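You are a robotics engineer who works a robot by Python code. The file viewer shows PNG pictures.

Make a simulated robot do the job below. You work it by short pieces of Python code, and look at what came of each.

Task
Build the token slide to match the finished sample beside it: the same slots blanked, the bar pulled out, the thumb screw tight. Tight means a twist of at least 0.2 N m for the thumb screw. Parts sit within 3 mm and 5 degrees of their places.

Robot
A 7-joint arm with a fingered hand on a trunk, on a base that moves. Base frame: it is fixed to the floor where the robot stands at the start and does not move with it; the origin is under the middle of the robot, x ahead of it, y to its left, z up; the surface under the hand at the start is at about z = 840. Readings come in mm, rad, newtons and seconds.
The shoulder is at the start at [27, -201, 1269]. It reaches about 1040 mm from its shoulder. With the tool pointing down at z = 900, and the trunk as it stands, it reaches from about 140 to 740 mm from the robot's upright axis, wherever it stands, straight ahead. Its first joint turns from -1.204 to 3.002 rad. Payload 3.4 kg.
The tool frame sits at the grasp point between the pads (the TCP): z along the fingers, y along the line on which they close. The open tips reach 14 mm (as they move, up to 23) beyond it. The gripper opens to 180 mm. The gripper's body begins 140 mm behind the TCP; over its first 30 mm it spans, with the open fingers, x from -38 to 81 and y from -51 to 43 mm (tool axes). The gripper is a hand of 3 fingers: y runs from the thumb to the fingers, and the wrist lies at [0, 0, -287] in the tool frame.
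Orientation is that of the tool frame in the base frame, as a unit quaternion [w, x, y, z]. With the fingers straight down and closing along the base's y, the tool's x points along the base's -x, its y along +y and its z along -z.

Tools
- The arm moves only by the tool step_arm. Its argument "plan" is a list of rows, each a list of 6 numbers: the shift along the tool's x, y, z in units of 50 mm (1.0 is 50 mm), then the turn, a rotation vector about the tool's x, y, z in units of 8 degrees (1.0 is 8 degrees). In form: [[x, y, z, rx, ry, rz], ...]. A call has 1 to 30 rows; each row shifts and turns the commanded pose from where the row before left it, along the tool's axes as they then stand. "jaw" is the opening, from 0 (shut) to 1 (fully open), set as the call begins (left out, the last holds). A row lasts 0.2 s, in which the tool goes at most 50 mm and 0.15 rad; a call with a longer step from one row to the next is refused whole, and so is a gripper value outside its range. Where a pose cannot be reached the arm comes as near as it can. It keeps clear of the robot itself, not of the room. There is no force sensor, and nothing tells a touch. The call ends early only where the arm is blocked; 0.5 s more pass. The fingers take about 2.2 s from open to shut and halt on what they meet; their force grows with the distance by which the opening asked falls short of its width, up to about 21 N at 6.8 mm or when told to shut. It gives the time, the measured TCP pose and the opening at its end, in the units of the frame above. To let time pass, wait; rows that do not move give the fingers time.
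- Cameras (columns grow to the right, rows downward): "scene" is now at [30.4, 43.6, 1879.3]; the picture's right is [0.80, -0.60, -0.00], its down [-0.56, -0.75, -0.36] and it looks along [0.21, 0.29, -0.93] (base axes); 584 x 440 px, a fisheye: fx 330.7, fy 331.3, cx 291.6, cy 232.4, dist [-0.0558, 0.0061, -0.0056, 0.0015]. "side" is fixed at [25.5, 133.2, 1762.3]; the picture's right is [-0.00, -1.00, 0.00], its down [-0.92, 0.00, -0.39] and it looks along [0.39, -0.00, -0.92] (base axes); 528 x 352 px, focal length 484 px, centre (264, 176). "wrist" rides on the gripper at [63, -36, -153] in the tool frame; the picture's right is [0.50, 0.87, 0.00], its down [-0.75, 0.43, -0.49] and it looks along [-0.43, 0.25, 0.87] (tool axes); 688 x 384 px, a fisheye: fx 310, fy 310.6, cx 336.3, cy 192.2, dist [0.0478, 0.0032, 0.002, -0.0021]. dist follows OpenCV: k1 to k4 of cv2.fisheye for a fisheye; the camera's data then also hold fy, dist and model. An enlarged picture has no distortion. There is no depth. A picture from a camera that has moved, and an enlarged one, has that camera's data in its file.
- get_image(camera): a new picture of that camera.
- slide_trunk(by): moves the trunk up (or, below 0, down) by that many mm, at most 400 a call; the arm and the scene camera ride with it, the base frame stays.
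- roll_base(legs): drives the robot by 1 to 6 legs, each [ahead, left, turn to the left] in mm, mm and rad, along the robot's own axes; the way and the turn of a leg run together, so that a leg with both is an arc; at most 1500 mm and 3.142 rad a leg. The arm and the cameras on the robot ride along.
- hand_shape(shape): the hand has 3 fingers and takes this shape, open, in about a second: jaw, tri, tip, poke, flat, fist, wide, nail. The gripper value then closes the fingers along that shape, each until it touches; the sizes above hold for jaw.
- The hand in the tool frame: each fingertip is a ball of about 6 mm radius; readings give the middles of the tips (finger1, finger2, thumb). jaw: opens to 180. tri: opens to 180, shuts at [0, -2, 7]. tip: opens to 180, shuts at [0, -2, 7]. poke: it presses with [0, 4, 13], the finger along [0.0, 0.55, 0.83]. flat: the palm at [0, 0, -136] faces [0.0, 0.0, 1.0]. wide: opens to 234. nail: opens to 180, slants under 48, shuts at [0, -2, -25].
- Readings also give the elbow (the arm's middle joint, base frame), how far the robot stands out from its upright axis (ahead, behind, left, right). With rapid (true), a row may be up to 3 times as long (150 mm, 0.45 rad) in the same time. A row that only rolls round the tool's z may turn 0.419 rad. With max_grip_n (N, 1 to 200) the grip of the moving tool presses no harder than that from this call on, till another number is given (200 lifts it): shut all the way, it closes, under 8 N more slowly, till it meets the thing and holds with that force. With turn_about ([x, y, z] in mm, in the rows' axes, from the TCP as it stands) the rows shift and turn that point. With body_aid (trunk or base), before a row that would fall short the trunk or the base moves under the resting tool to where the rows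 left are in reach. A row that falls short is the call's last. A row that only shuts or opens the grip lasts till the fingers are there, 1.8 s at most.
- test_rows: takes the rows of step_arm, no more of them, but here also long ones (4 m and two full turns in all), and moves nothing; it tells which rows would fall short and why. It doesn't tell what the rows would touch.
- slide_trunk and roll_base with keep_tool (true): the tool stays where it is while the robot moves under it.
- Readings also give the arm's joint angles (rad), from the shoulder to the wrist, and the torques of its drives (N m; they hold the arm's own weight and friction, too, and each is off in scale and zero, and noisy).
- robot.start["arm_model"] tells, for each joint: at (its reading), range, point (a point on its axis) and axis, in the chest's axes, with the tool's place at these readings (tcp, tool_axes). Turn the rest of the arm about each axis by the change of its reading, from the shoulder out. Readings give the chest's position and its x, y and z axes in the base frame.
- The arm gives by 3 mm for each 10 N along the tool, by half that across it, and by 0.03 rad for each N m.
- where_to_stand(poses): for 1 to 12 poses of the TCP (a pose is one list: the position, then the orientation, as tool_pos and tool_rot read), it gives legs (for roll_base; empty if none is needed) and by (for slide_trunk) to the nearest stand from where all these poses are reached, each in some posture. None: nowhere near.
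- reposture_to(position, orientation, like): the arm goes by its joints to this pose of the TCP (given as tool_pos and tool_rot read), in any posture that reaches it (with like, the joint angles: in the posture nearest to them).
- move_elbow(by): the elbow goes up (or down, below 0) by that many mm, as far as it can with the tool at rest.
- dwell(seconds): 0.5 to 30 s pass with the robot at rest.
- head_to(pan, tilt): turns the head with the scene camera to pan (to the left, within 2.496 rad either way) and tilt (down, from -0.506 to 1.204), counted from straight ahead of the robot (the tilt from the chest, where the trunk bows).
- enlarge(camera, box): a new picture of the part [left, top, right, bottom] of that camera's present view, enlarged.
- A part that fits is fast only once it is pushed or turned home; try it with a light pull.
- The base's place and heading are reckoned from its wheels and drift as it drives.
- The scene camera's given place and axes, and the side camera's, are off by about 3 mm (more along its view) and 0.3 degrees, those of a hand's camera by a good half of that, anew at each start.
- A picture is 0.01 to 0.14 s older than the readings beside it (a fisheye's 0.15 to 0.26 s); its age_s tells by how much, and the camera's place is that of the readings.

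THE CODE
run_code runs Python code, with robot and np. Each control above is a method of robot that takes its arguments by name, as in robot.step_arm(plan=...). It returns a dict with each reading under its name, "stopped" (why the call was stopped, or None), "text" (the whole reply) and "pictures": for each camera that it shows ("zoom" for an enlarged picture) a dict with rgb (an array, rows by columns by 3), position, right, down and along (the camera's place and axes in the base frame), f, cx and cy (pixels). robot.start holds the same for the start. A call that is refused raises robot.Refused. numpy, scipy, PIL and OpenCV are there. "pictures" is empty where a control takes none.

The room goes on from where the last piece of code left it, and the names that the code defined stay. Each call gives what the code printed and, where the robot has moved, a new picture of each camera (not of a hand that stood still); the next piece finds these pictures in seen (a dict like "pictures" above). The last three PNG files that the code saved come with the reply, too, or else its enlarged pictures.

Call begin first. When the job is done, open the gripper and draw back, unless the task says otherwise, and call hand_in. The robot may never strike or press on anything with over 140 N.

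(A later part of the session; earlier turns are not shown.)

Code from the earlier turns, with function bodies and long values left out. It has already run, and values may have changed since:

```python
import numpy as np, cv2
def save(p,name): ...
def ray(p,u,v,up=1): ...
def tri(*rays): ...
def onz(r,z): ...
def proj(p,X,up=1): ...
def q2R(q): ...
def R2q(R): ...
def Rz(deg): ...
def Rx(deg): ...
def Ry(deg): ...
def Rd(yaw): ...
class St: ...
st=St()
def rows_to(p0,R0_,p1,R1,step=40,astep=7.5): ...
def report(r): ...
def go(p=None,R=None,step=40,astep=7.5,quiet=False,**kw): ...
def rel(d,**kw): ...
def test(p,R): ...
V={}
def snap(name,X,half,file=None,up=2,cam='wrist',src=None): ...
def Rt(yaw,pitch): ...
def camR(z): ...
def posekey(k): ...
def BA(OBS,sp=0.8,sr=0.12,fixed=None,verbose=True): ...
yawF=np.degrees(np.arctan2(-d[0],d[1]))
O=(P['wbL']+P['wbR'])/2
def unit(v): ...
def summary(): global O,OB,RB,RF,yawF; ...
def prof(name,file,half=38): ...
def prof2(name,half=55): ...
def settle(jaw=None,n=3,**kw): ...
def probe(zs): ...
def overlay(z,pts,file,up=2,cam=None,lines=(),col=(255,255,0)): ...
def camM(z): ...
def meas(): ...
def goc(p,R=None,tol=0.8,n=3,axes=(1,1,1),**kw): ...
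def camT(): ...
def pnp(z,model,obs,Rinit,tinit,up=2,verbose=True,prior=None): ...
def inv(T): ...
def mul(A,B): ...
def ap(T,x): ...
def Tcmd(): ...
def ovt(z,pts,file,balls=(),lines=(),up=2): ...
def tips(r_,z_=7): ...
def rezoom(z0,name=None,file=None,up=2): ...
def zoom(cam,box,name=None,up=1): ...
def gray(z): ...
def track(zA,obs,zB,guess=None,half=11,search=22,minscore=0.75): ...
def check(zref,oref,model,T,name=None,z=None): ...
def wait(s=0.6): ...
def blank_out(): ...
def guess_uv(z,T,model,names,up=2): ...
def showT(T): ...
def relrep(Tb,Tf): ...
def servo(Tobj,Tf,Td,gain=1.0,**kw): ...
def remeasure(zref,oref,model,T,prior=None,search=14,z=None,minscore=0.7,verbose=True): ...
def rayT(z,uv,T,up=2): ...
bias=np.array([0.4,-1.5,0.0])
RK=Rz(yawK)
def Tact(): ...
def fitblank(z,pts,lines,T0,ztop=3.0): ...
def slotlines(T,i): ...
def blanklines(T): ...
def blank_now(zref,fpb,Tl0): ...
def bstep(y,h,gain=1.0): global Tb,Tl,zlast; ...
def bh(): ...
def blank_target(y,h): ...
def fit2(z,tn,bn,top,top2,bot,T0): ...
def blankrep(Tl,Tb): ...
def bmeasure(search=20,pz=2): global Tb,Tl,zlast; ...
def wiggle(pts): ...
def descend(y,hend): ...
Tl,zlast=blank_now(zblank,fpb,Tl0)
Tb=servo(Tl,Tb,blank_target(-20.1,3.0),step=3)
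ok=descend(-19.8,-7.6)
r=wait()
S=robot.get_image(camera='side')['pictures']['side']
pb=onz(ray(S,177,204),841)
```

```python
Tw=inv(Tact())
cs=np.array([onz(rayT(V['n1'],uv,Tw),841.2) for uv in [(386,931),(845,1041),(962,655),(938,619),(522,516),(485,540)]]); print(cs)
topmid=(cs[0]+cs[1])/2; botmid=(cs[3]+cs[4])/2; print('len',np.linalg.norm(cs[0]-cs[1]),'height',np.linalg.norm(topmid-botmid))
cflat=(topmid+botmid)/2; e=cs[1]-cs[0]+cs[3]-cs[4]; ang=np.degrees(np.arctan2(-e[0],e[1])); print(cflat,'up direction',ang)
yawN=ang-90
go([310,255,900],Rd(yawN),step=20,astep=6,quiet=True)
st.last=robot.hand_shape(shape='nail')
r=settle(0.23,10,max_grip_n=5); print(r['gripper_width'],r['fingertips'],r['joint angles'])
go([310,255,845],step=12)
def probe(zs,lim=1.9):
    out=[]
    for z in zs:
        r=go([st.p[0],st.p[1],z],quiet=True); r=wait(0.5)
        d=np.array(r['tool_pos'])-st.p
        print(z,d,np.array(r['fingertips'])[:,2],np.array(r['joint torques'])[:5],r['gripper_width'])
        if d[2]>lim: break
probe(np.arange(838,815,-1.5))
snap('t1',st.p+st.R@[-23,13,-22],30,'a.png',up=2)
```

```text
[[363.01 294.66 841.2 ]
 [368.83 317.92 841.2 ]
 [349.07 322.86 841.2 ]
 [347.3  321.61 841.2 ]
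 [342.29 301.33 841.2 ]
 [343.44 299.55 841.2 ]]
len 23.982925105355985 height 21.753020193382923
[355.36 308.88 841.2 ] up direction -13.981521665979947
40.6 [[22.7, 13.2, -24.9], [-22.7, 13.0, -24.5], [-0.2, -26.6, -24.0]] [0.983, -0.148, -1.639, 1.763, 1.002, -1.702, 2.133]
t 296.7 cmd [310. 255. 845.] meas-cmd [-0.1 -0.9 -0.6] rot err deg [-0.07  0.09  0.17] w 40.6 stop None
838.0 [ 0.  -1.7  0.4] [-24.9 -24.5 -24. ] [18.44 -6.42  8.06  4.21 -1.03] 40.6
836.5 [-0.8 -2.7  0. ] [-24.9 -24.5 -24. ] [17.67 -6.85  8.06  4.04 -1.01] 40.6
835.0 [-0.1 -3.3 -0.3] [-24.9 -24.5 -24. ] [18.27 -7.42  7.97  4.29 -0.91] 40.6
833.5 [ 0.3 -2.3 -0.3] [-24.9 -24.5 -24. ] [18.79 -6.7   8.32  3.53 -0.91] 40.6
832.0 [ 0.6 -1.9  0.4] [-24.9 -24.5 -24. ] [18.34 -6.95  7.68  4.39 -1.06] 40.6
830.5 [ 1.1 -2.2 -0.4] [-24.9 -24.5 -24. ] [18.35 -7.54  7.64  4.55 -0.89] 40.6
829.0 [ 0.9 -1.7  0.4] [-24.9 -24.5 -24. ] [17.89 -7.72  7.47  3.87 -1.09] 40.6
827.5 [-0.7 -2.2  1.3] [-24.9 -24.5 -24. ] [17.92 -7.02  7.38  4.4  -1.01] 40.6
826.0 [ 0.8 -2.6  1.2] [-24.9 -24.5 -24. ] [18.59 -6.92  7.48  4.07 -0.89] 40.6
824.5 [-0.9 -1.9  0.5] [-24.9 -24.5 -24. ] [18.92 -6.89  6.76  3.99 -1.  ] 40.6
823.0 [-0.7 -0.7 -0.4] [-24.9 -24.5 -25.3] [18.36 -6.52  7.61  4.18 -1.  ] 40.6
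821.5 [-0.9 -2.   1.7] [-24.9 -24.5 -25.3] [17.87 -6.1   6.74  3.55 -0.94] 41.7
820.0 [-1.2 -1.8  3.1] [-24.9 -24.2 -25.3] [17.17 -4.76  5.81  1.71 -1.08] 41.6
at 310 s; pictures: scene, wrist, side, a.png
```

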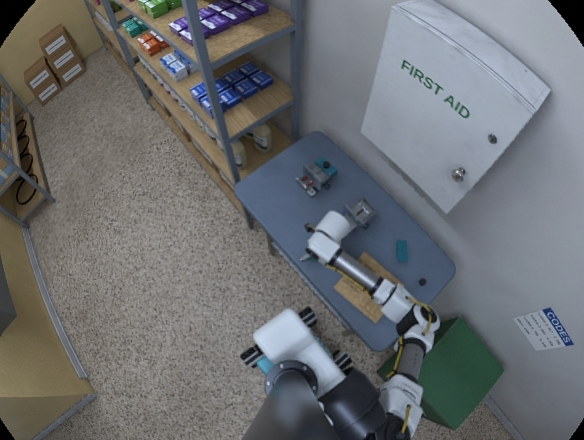

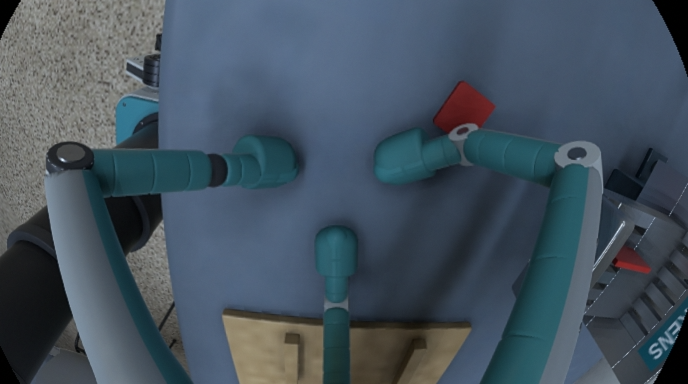

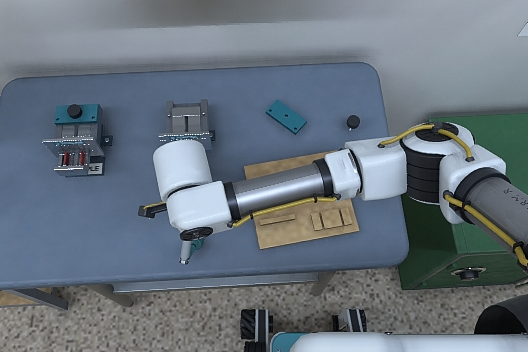

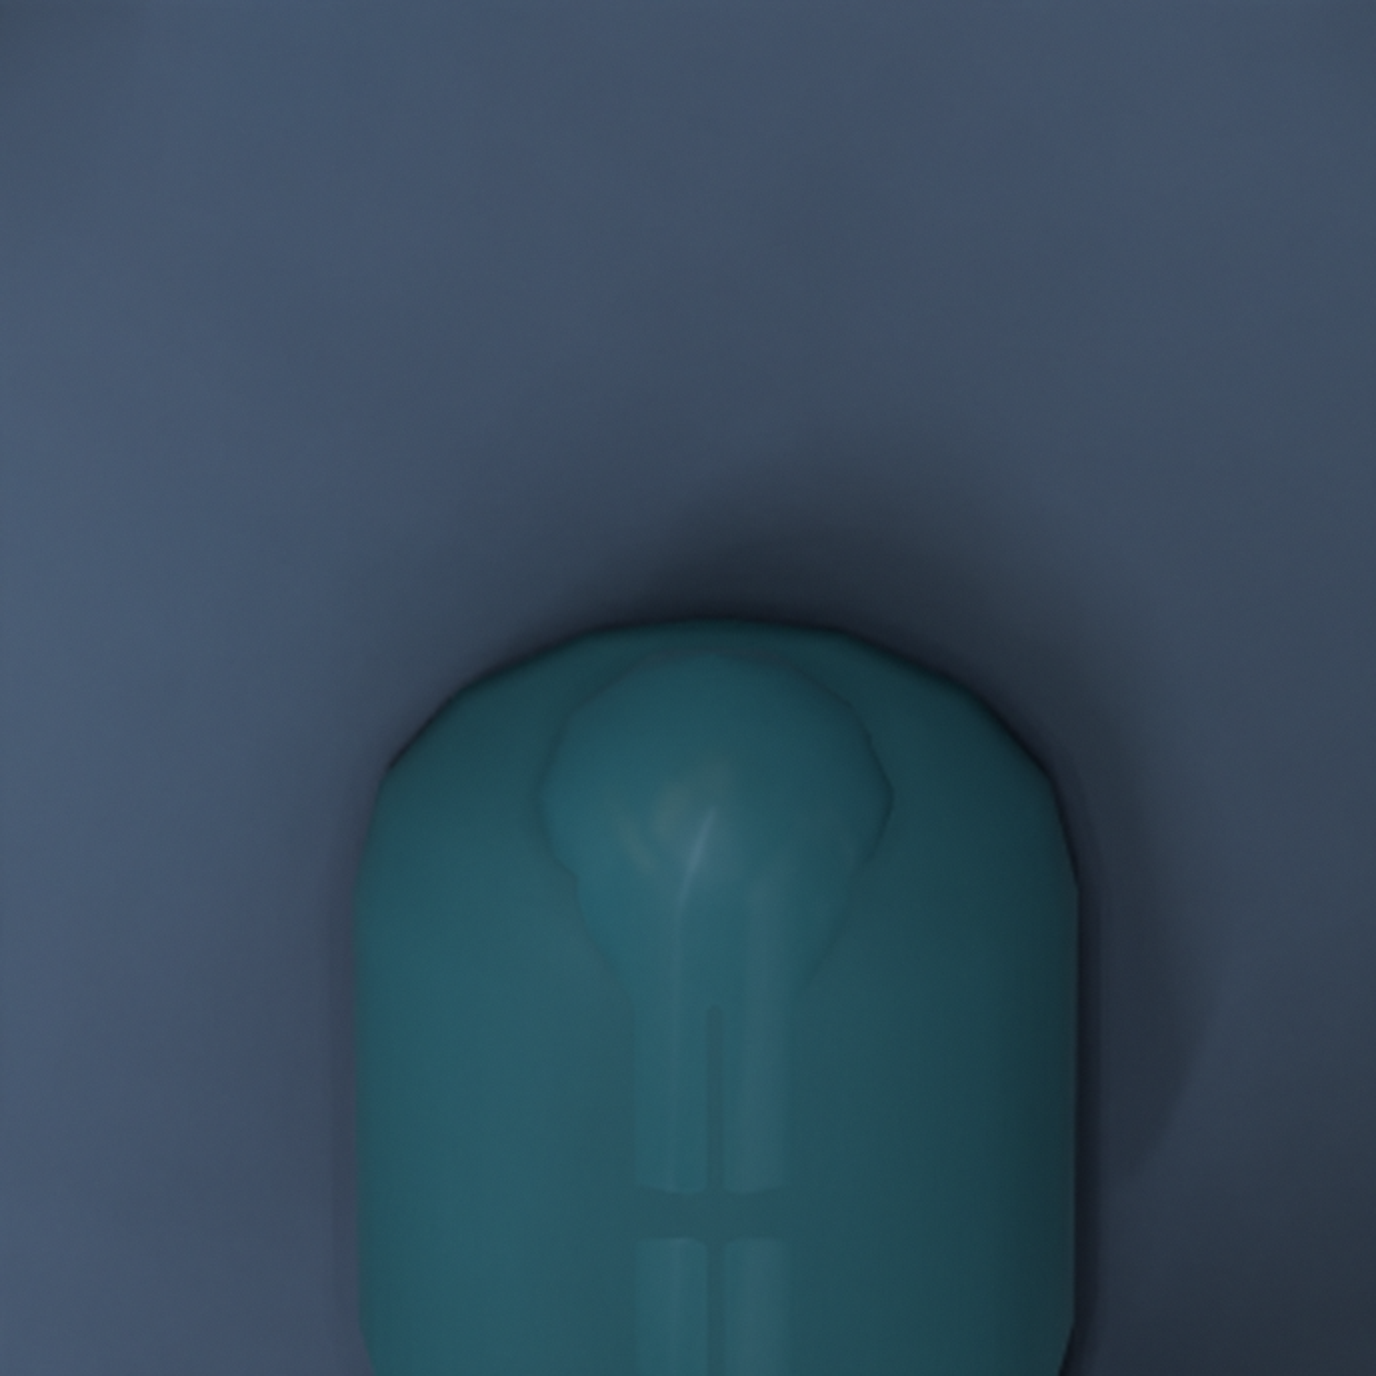

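```python
go([310,255,850],step=8,quiet=True)
up=np.array([np.cos(np.radians(ang)),np.sin(np.radians(ang)),0])
pn=cflat-3*up-bias
go([pn[0],pn[1],850],step=12,quiet=True)
go([pn[0],pn[1],827],step=6); r=wait(); print(r['joint angles'])
z=zoom('wrist',[286,125,386,225],'a.png',2); V['n2']=z
```

```text
t 315.1 cmd [352.05 311.1  827.  ] meas-cmd [ 0.55 -0.8  -0.7 ] rot err deg [-0.07  0.09  0.26] w 40.0 stop None
[0.946, -0.314, -1.714, 1.328, 0.979, -1.499, 1.946]
at 316 s; pictures: scene, wrist, side, a.png
```

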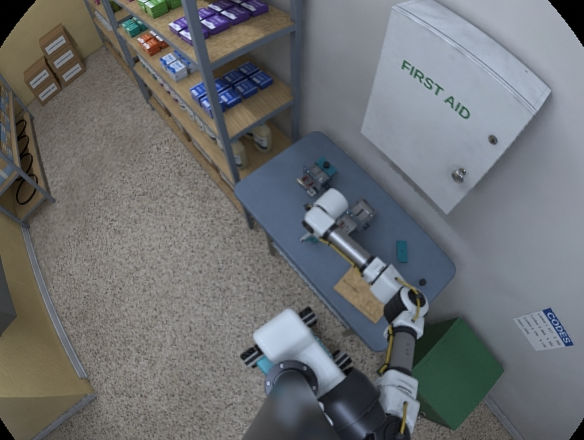

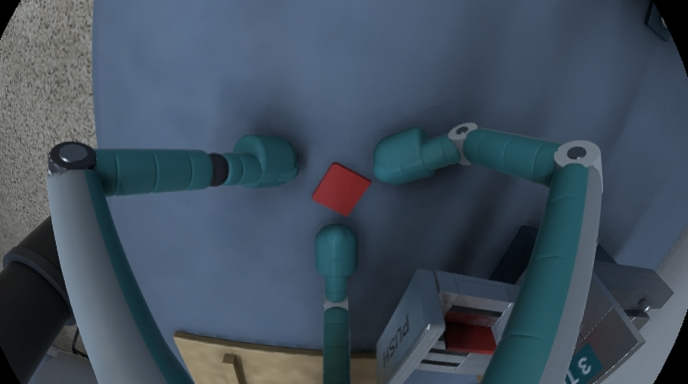

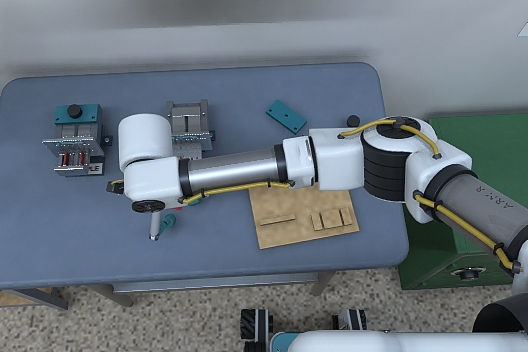

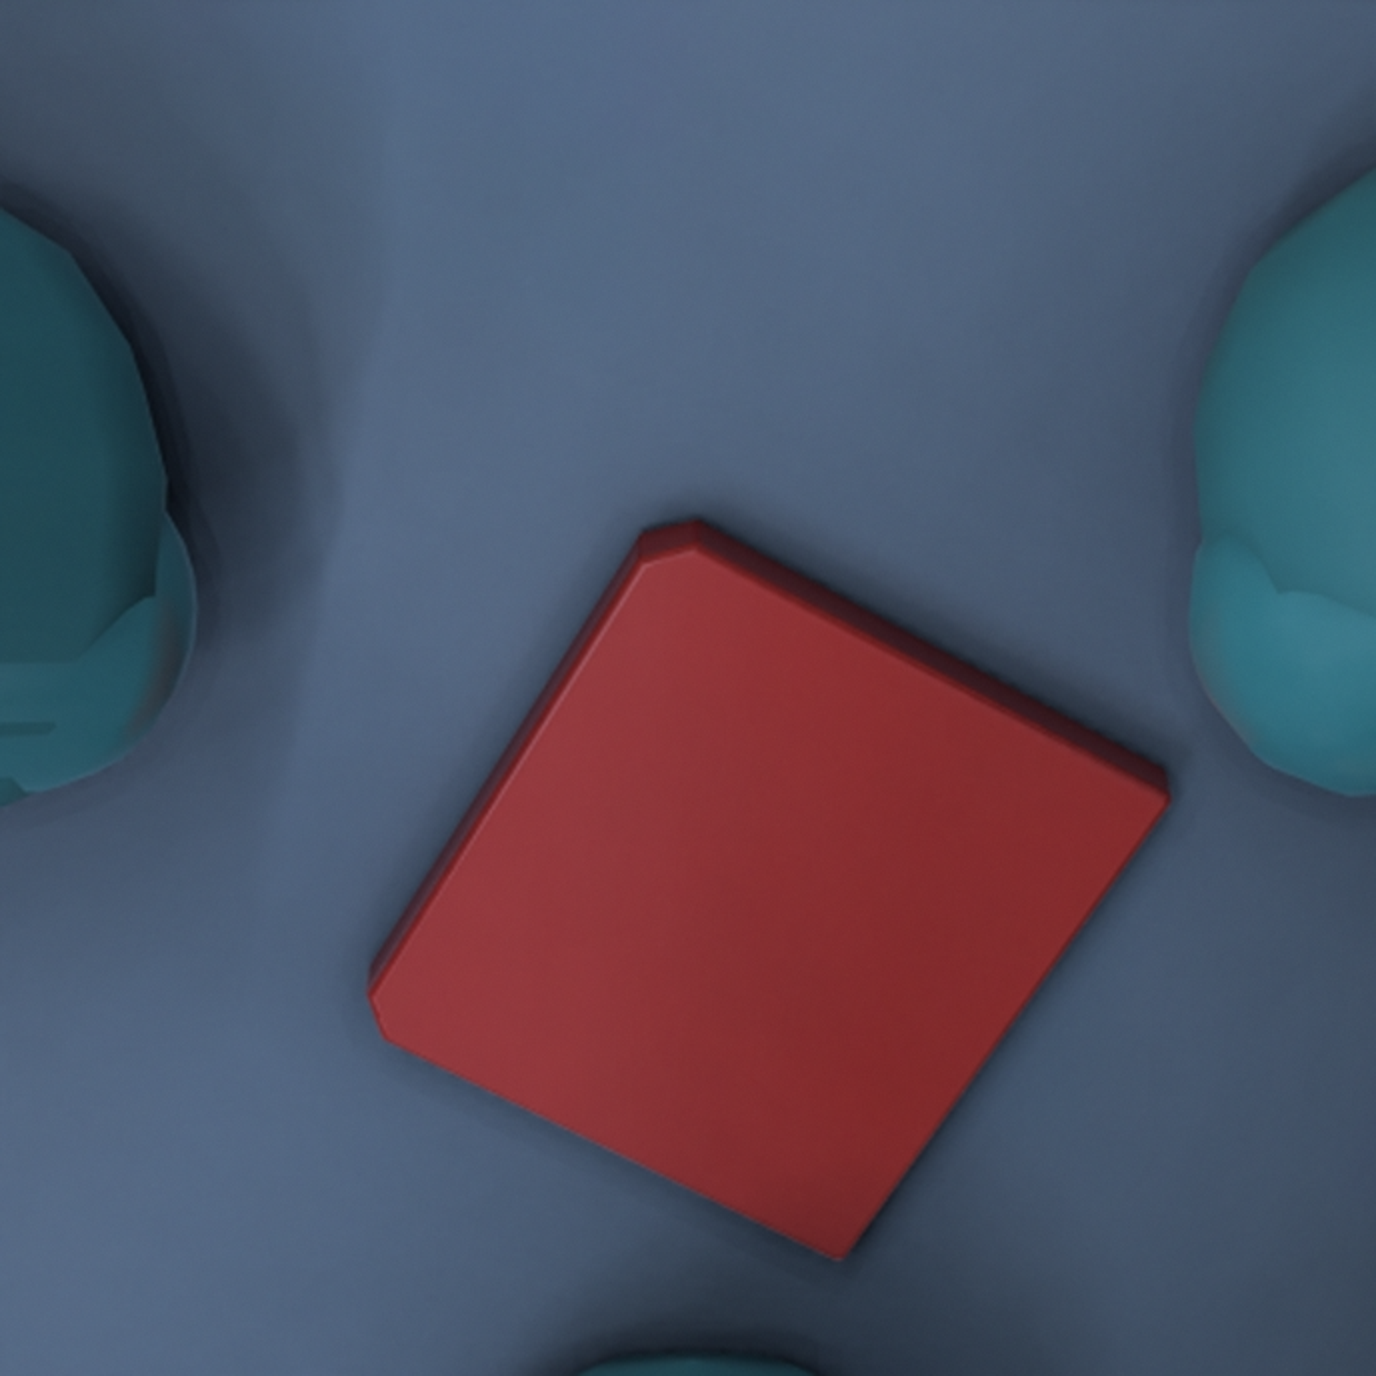

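```python
FL=dict(a=(12,10.9,0),b=(-12,10.9,0),c=(-12,-9.4,0),d=(-10.5,-10.9,0),e=(10.5,-10.9,0),f=(12,-9.4,0)); FL={k:np.array(v,float) for k,v in FL.items()}
on2=dict(a=(1169,799),b=(843,1261),c=(386,1036),d=(369,997),e=(644,566),f=(694,548))
Tp=pnp(V['n2'],FL,on2,np.eye(3),np.array([0,3,-14.5]),prior=[5,5,3,.3,.3,3]); showT(Tp)
d=Tp[1]-[0,3,0]; d[2]=0
go(st.p+st.R@d+[0,0,-5.5],step=3,quiet=True); r=wait(); print(np.array(r['tool_pos'])-st.p,r['joint torques'])
r=settle(0.0,12,max_grip_n=5); r=wait(1.0); print(r['gripper_width'],r['fingertips'],np.array(r['tool_pos'])-st.p)
z=rezoom(V['n2'],'n3','a.png',2)
```

```text
pnp rms 2.79 worst c 6.2 delta [-1.38  0.52 -1.38 -0.13  0.27 -0.03]
obj in tool: t [ -1.37   3.52 -15.89] euler [-0.03  0.27 -0.13]
[-0.81 -0.05  1.2 ] [17.76, -7.39, 6.31, 3.35, -0.8, -0.12, -0.04]
18.0 [[16.9, 9.2, -25.8], [-17.1, 9.0, -24.5], [-1.1, -8.7, -26.6]] [ 0.19 -2.05 -0.4 ]
at 321 s; pictures: scene, wrist, side, a.png
```

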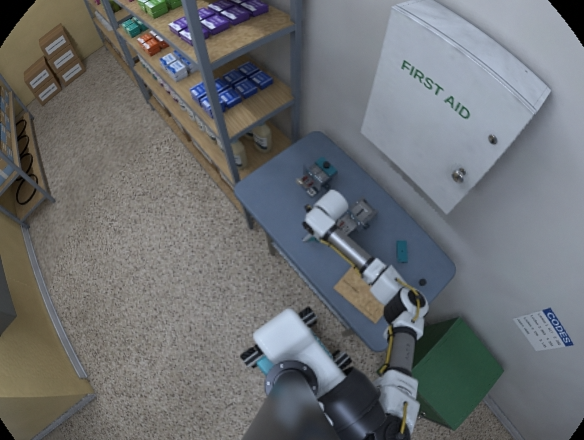

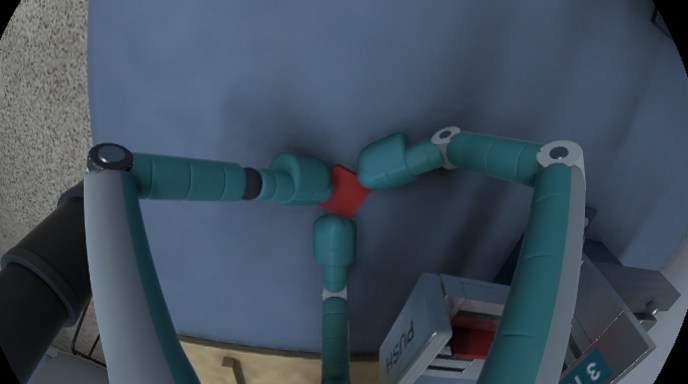

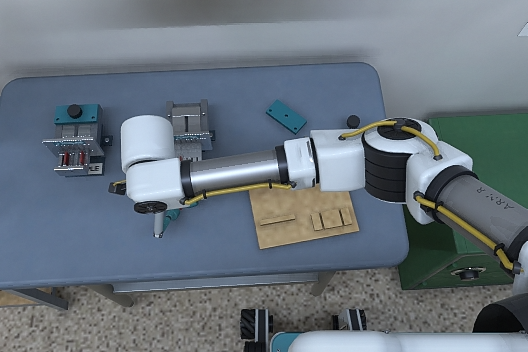

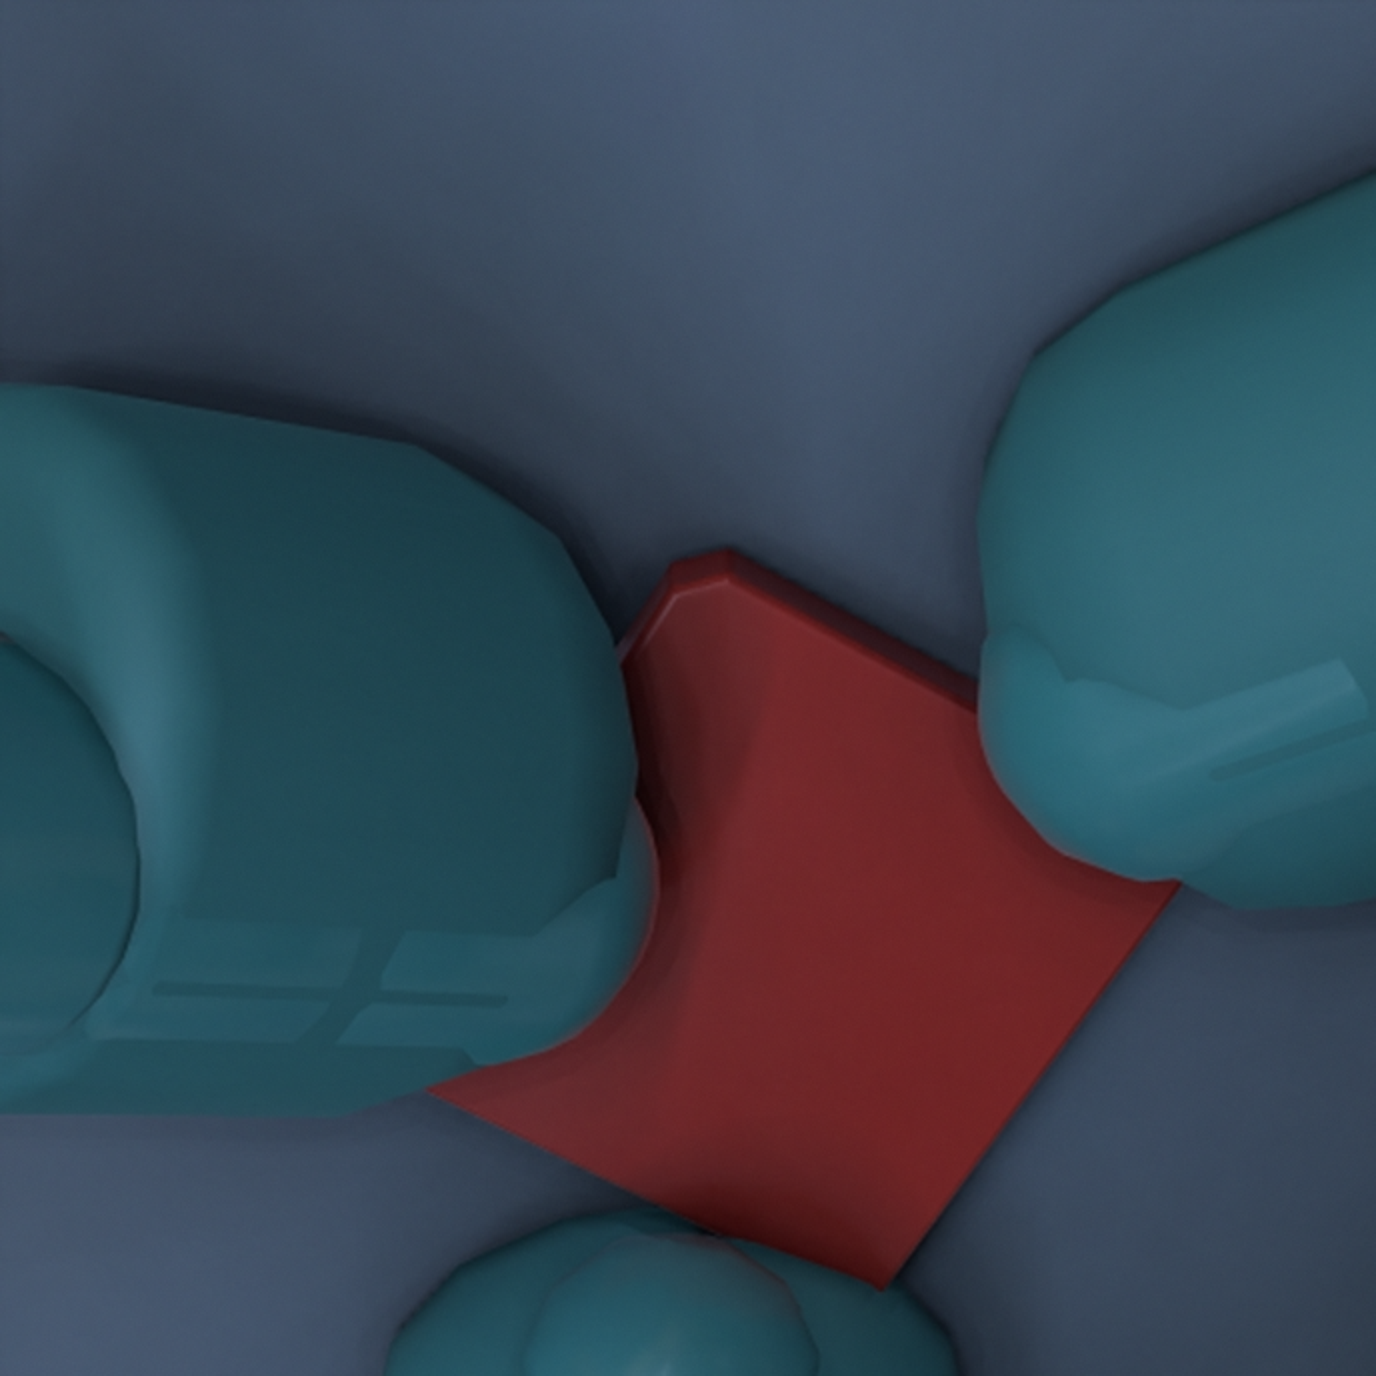

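```python
go(st.p+[0,0,12],step=4,quiet=True); r=wait(1.0); print(r['gripper_width'],r['fingertips'],np.array(r['tool_pos'])-st.p)
z=rezoom(V['n2'],'n4','a.png',2)
```

```text
17.3 [[17.0, 8.2, -24.3], [-17.6, 8.2, -25.3], [-1.1, -8.7, -26.6]] [ 1.09 -1.05 -1.7 ]
at 323 s; pictures: scene, wrist, side, a.png
```

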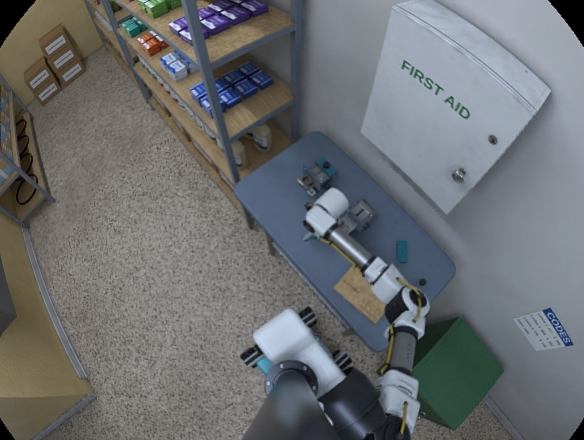

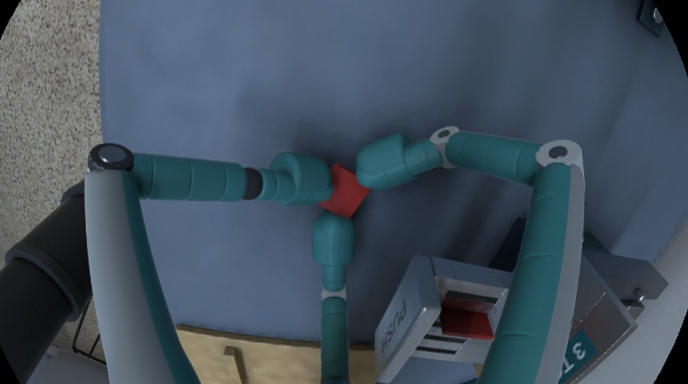

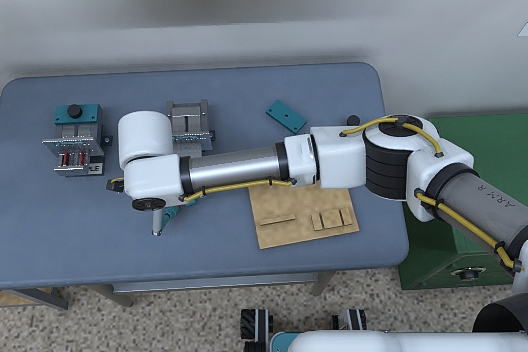

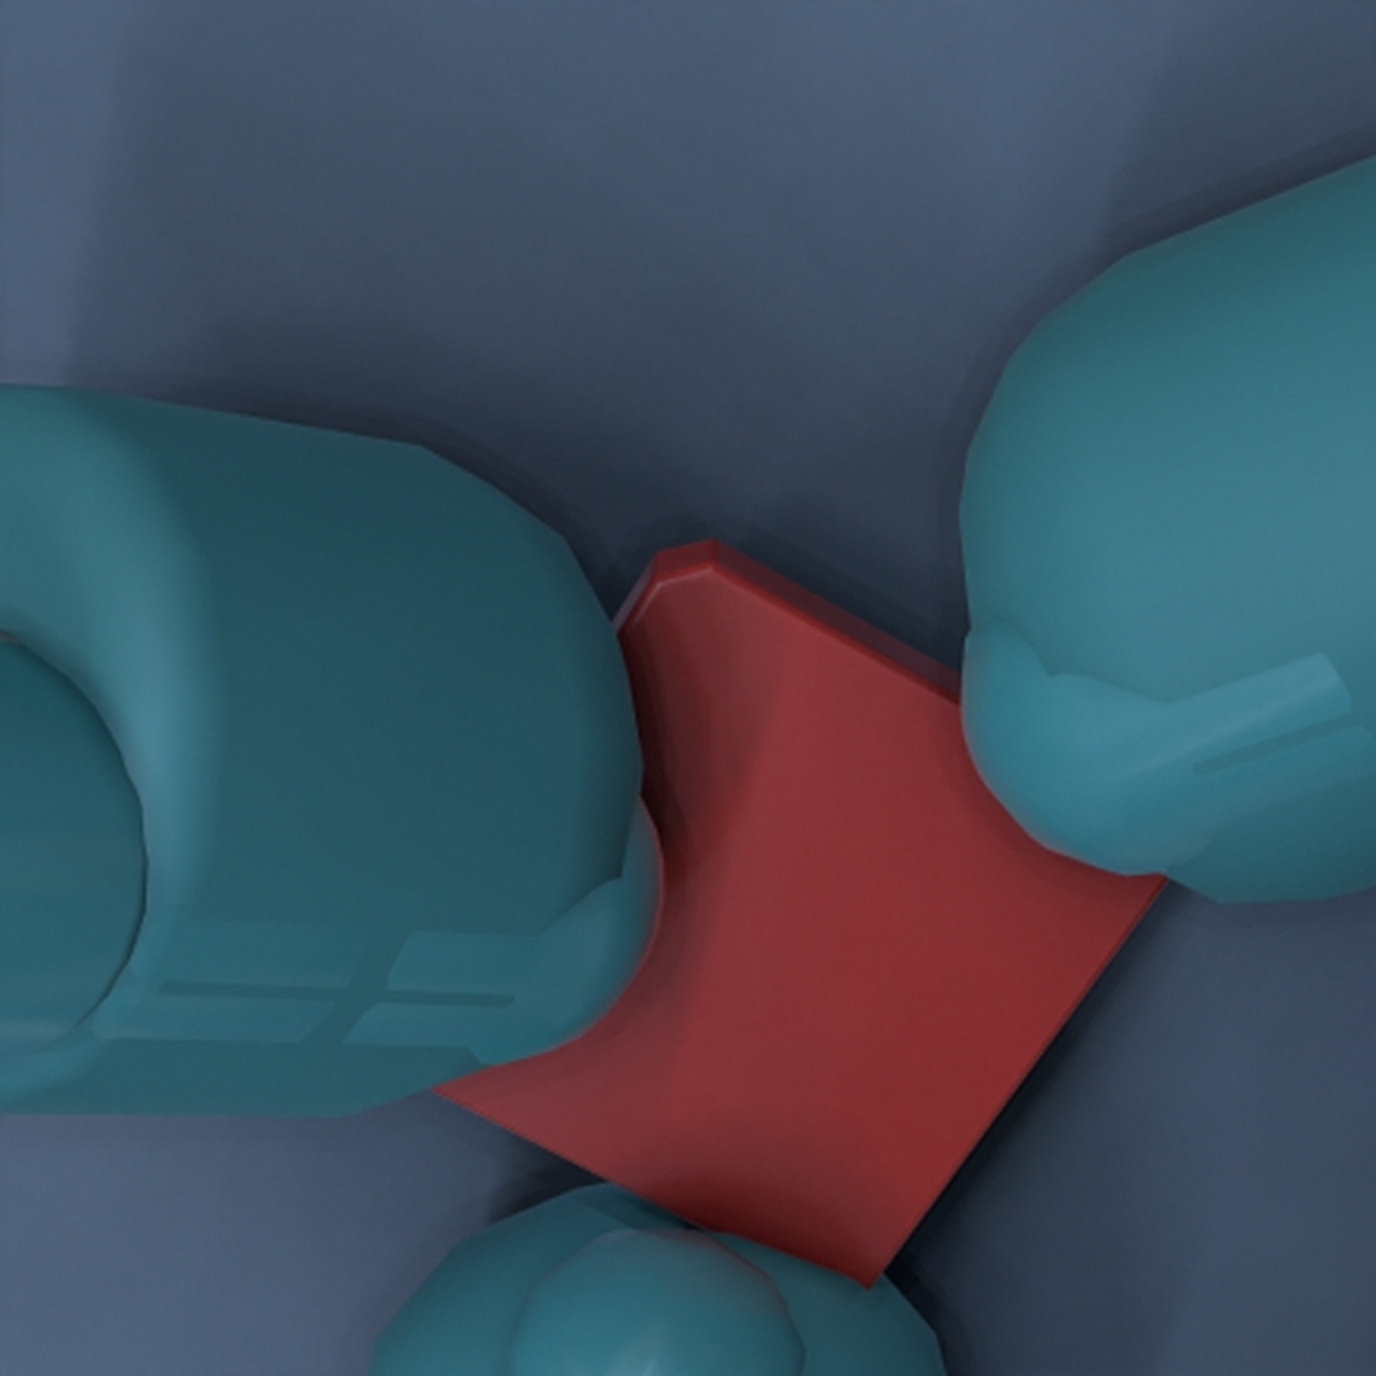

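```python
zs_=V['n1s']
for b,t in [((432,539),(454,449)),((657,500),(684,408))]:
    pb_=onz(ray(zs_,*b,2),847); o,d=ray(zs_,*t,2); s=((pb_[:2]-o[:2])@d[:2])/(d[:2]@d[:2]); print(pb_,o+s*d)
BK=np.array([onz(ray(zs_,*uv,2),875) for uv in [(400,238),(627,199),(684,408),(454,449)]]); print(BK,BK.mean(0))
cB=BK.mean(0); nR=RK@[0,-1,0]
def Rpinch(n,al):
    z_=-n*np.cos(np.radians(al))+np.array([0,0,-np.sin(np.radians(al))]); y_=unit(np.array([0,0,-1.])-z_*(-z_[2])); return np.c_[np.cross(y_,z_),y_,z_]
go(st.p+[-15,0,60],step=8,quiet=True); go([345,230,925],step=12,quiet=True)
print(test([400,60,940],Rd(0)))
print(test(cB+nR*28+[0,0,2],Rpinch(nR,14)))
print(robot.where_to_stand(poses=[list(cB+nR*28+[0,0,2])+R2q(Rpinch(nR,14)),list(cB+[0,0,-15])+R2q(Rd(191))])['text'])
r=wait(); print(r['gripper_width'])
```

```text
[403.05  30.5  847.  ] [403.07  30.55 876.34]
[408.43   1.42 847.  ] [408.51   1.65 876.54]
[[432.57  35.98 875.  ]
 [437.97   7.07 875.  ]
 [409.18   1.42 875.  ]
 [403.64  30.4  875.  ]] [420.84  18.72 875.  ]
every row is in reach
fingertips at the last pose, as now bent (base frame): [[383.0, 67.0, 964.0], [417.0, 67.0, 964.0], [400.0, 51.0, 966.0]]
every row is in reach
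fingertips at the last pose, as now bent (base frame): [[448.0, -33.0, 875.0], [415.0, -39.0, 875.0], [431.0, -34.0, 891.0]]
legs: []
by: -100.0
16.8
at 329 s; pictures: scene, wrist, side
```

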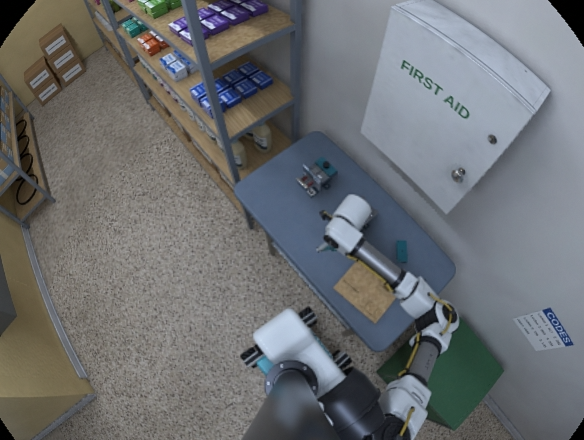

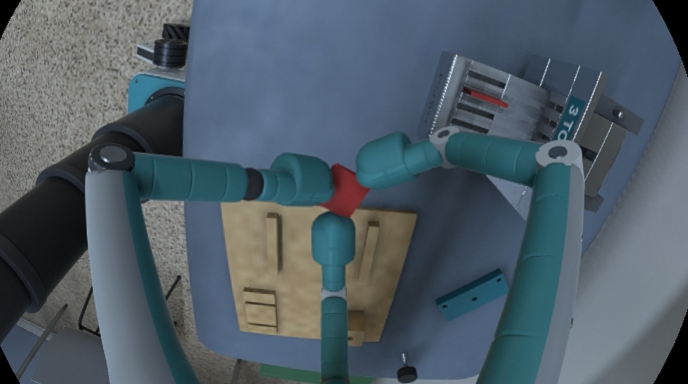

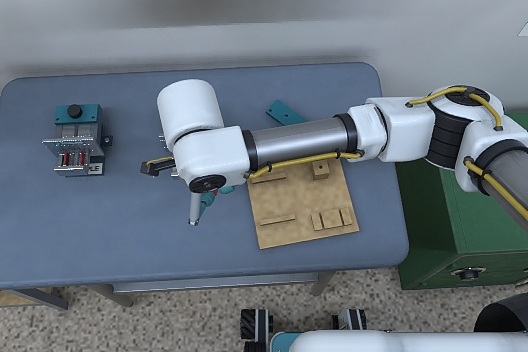

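```python
go([385,90,905],step=12,quiet=True)
for y_ in (0,95,191): go(R=Rd(y_),astep=6,quiet=True)
cB=np.array([420.2,18.9,876.7])
pb=cB+nR*(14.7+8.7-15)-bias
go([pb[0],pb[1],882],step=10); r=wait(); print(r['joint angles'],r['gripper_width'],r['fingertips'])
z=zoom('wrist',[266,95,406,235],'a.png',2); V['n5']=z
snap('t2',cB,25,'b.png',cam='side')
```

```text
t 345.9 cmd [421.4   12.15 882.  ] meas-cmd [ 1.   -1.85 -1.9 ] rot err deg [0.21 0.25 0.02] w 16.8 stop None
[1.873, 0.101, -2.492, 2.07, 1.41, -0.656, -3.007] 16.8 [[17.0, 8.2, -24.3], [-17.6, 8.2, -25.3], [-0.1, -8.1, -27.2]]
at 348 s; pictures: scene, wrist, side, a.png, b.png
```

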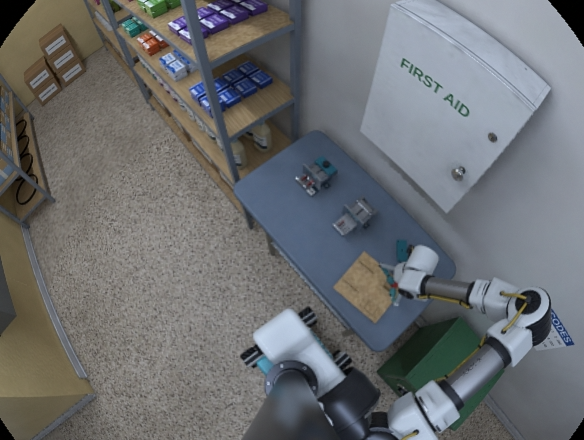

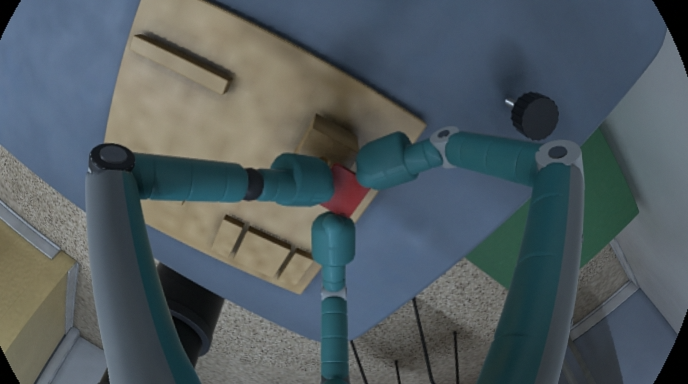

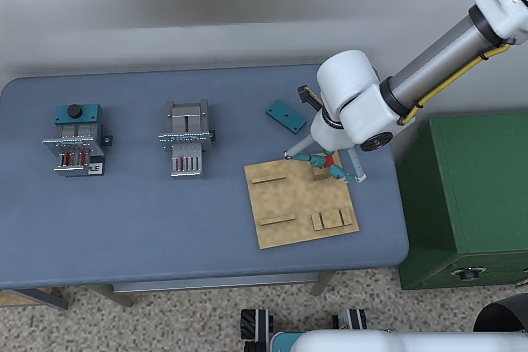

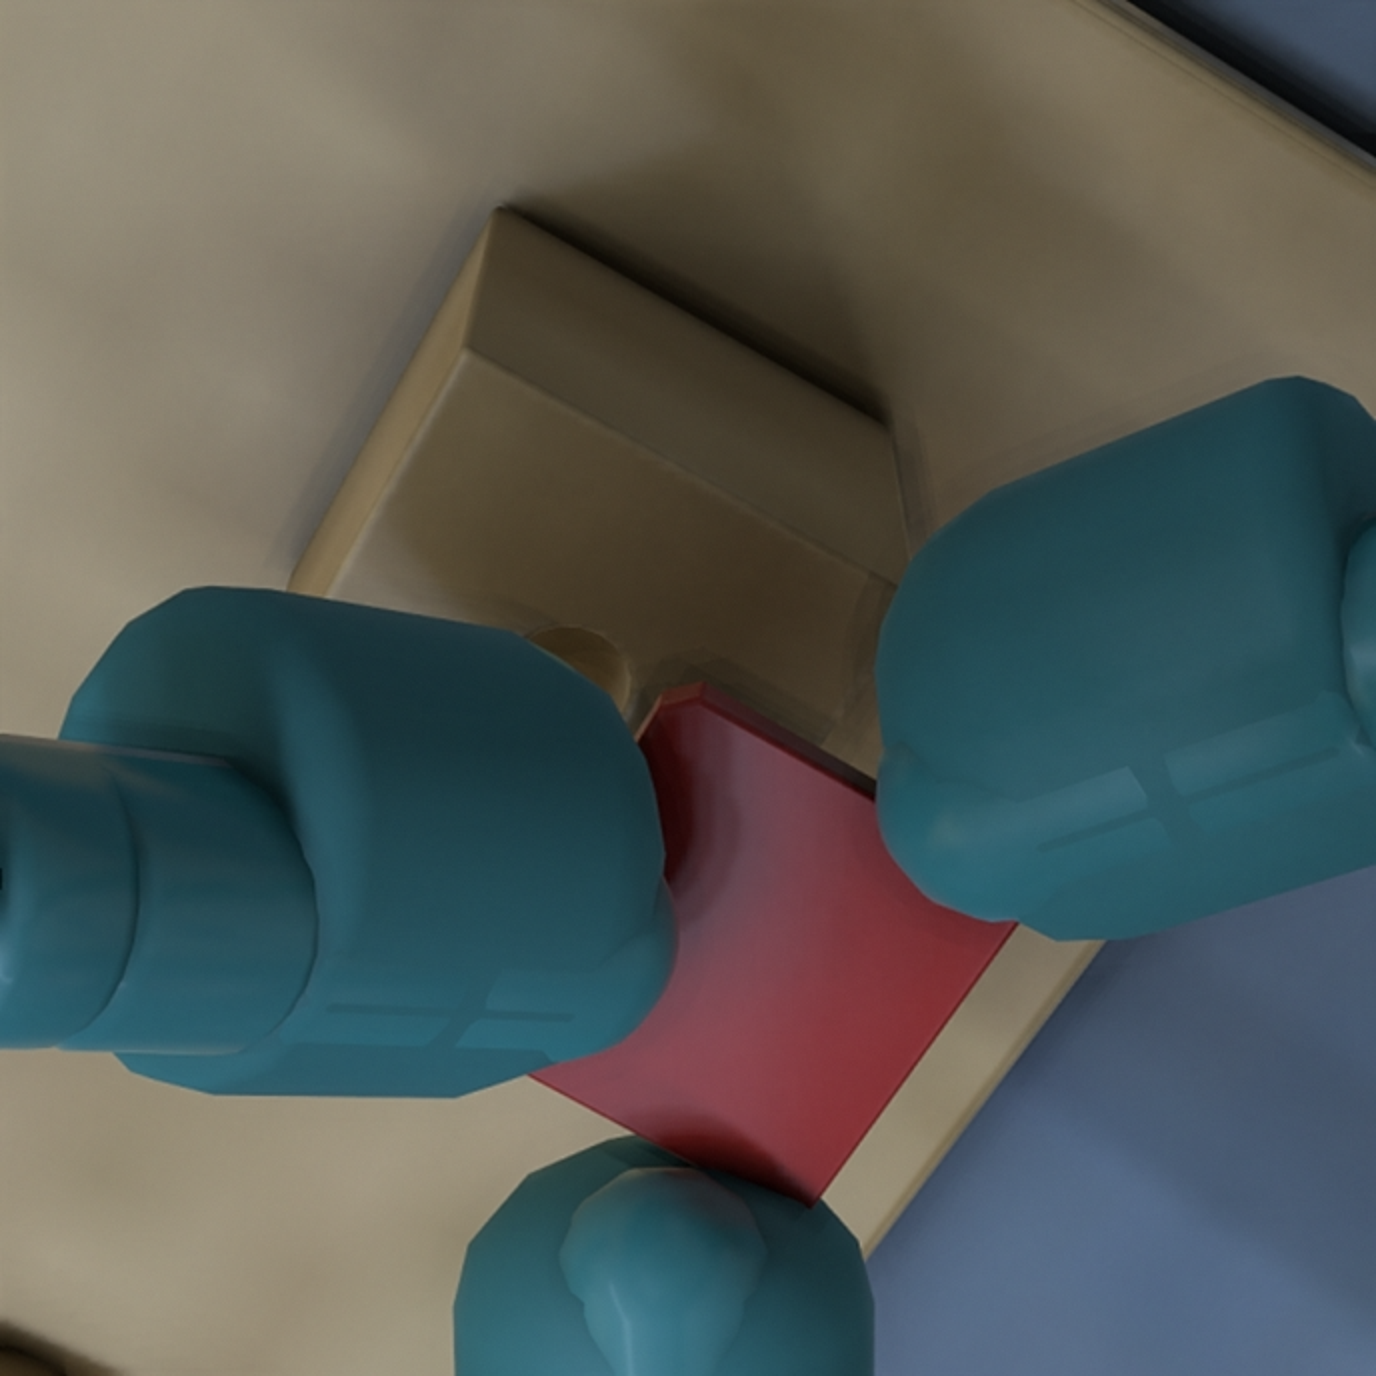

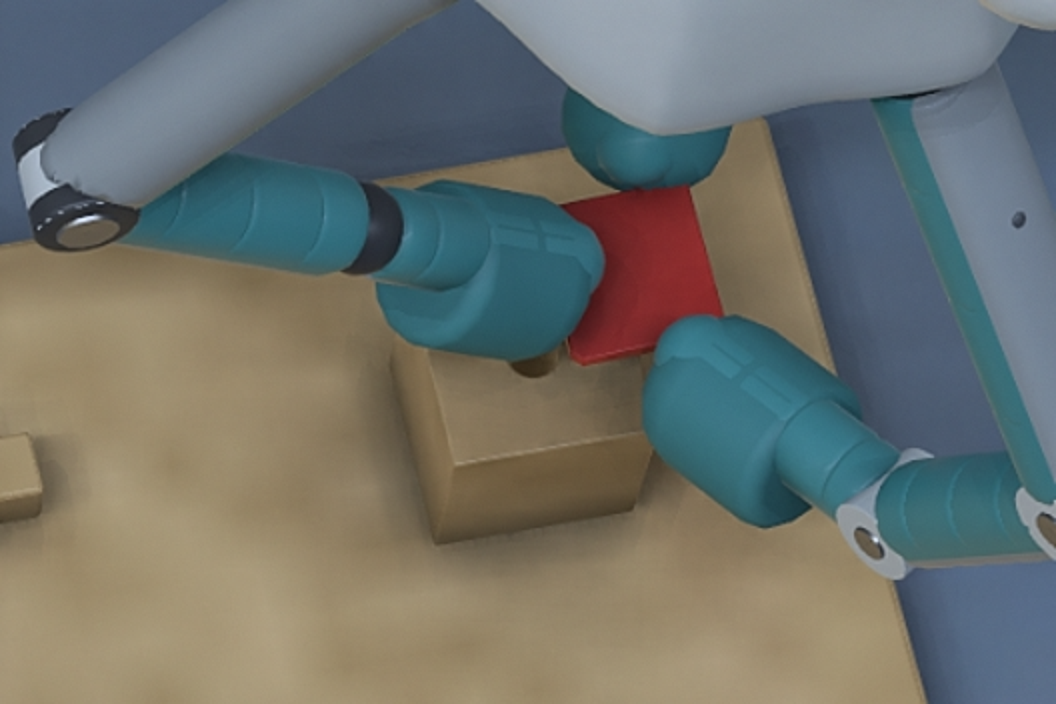

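```python
print(st.p, st.R)
r=robot.get_image(camera='wrist')
print(r['text'])
from PIL import Image
Image.fromarray(r['pictures']['wrist']['rgb']).resize((1376,768),Image.LANCZOS).save('w.png')
r=robot.get_image(camera='side')
Image.fromarray(r['pictures']['side']['rgb']).resize((1056,704),Image.LANCZOS).save('s.png')
```

```text
[421.4   12.15 882.  ] [[ 0.98  0.19  0.  ]
 [ 0.19 -0.98  0.  ]
 [ 0.    0.   -1.  ]]
taken
at 350 s; pictures: w.png, s.png
```

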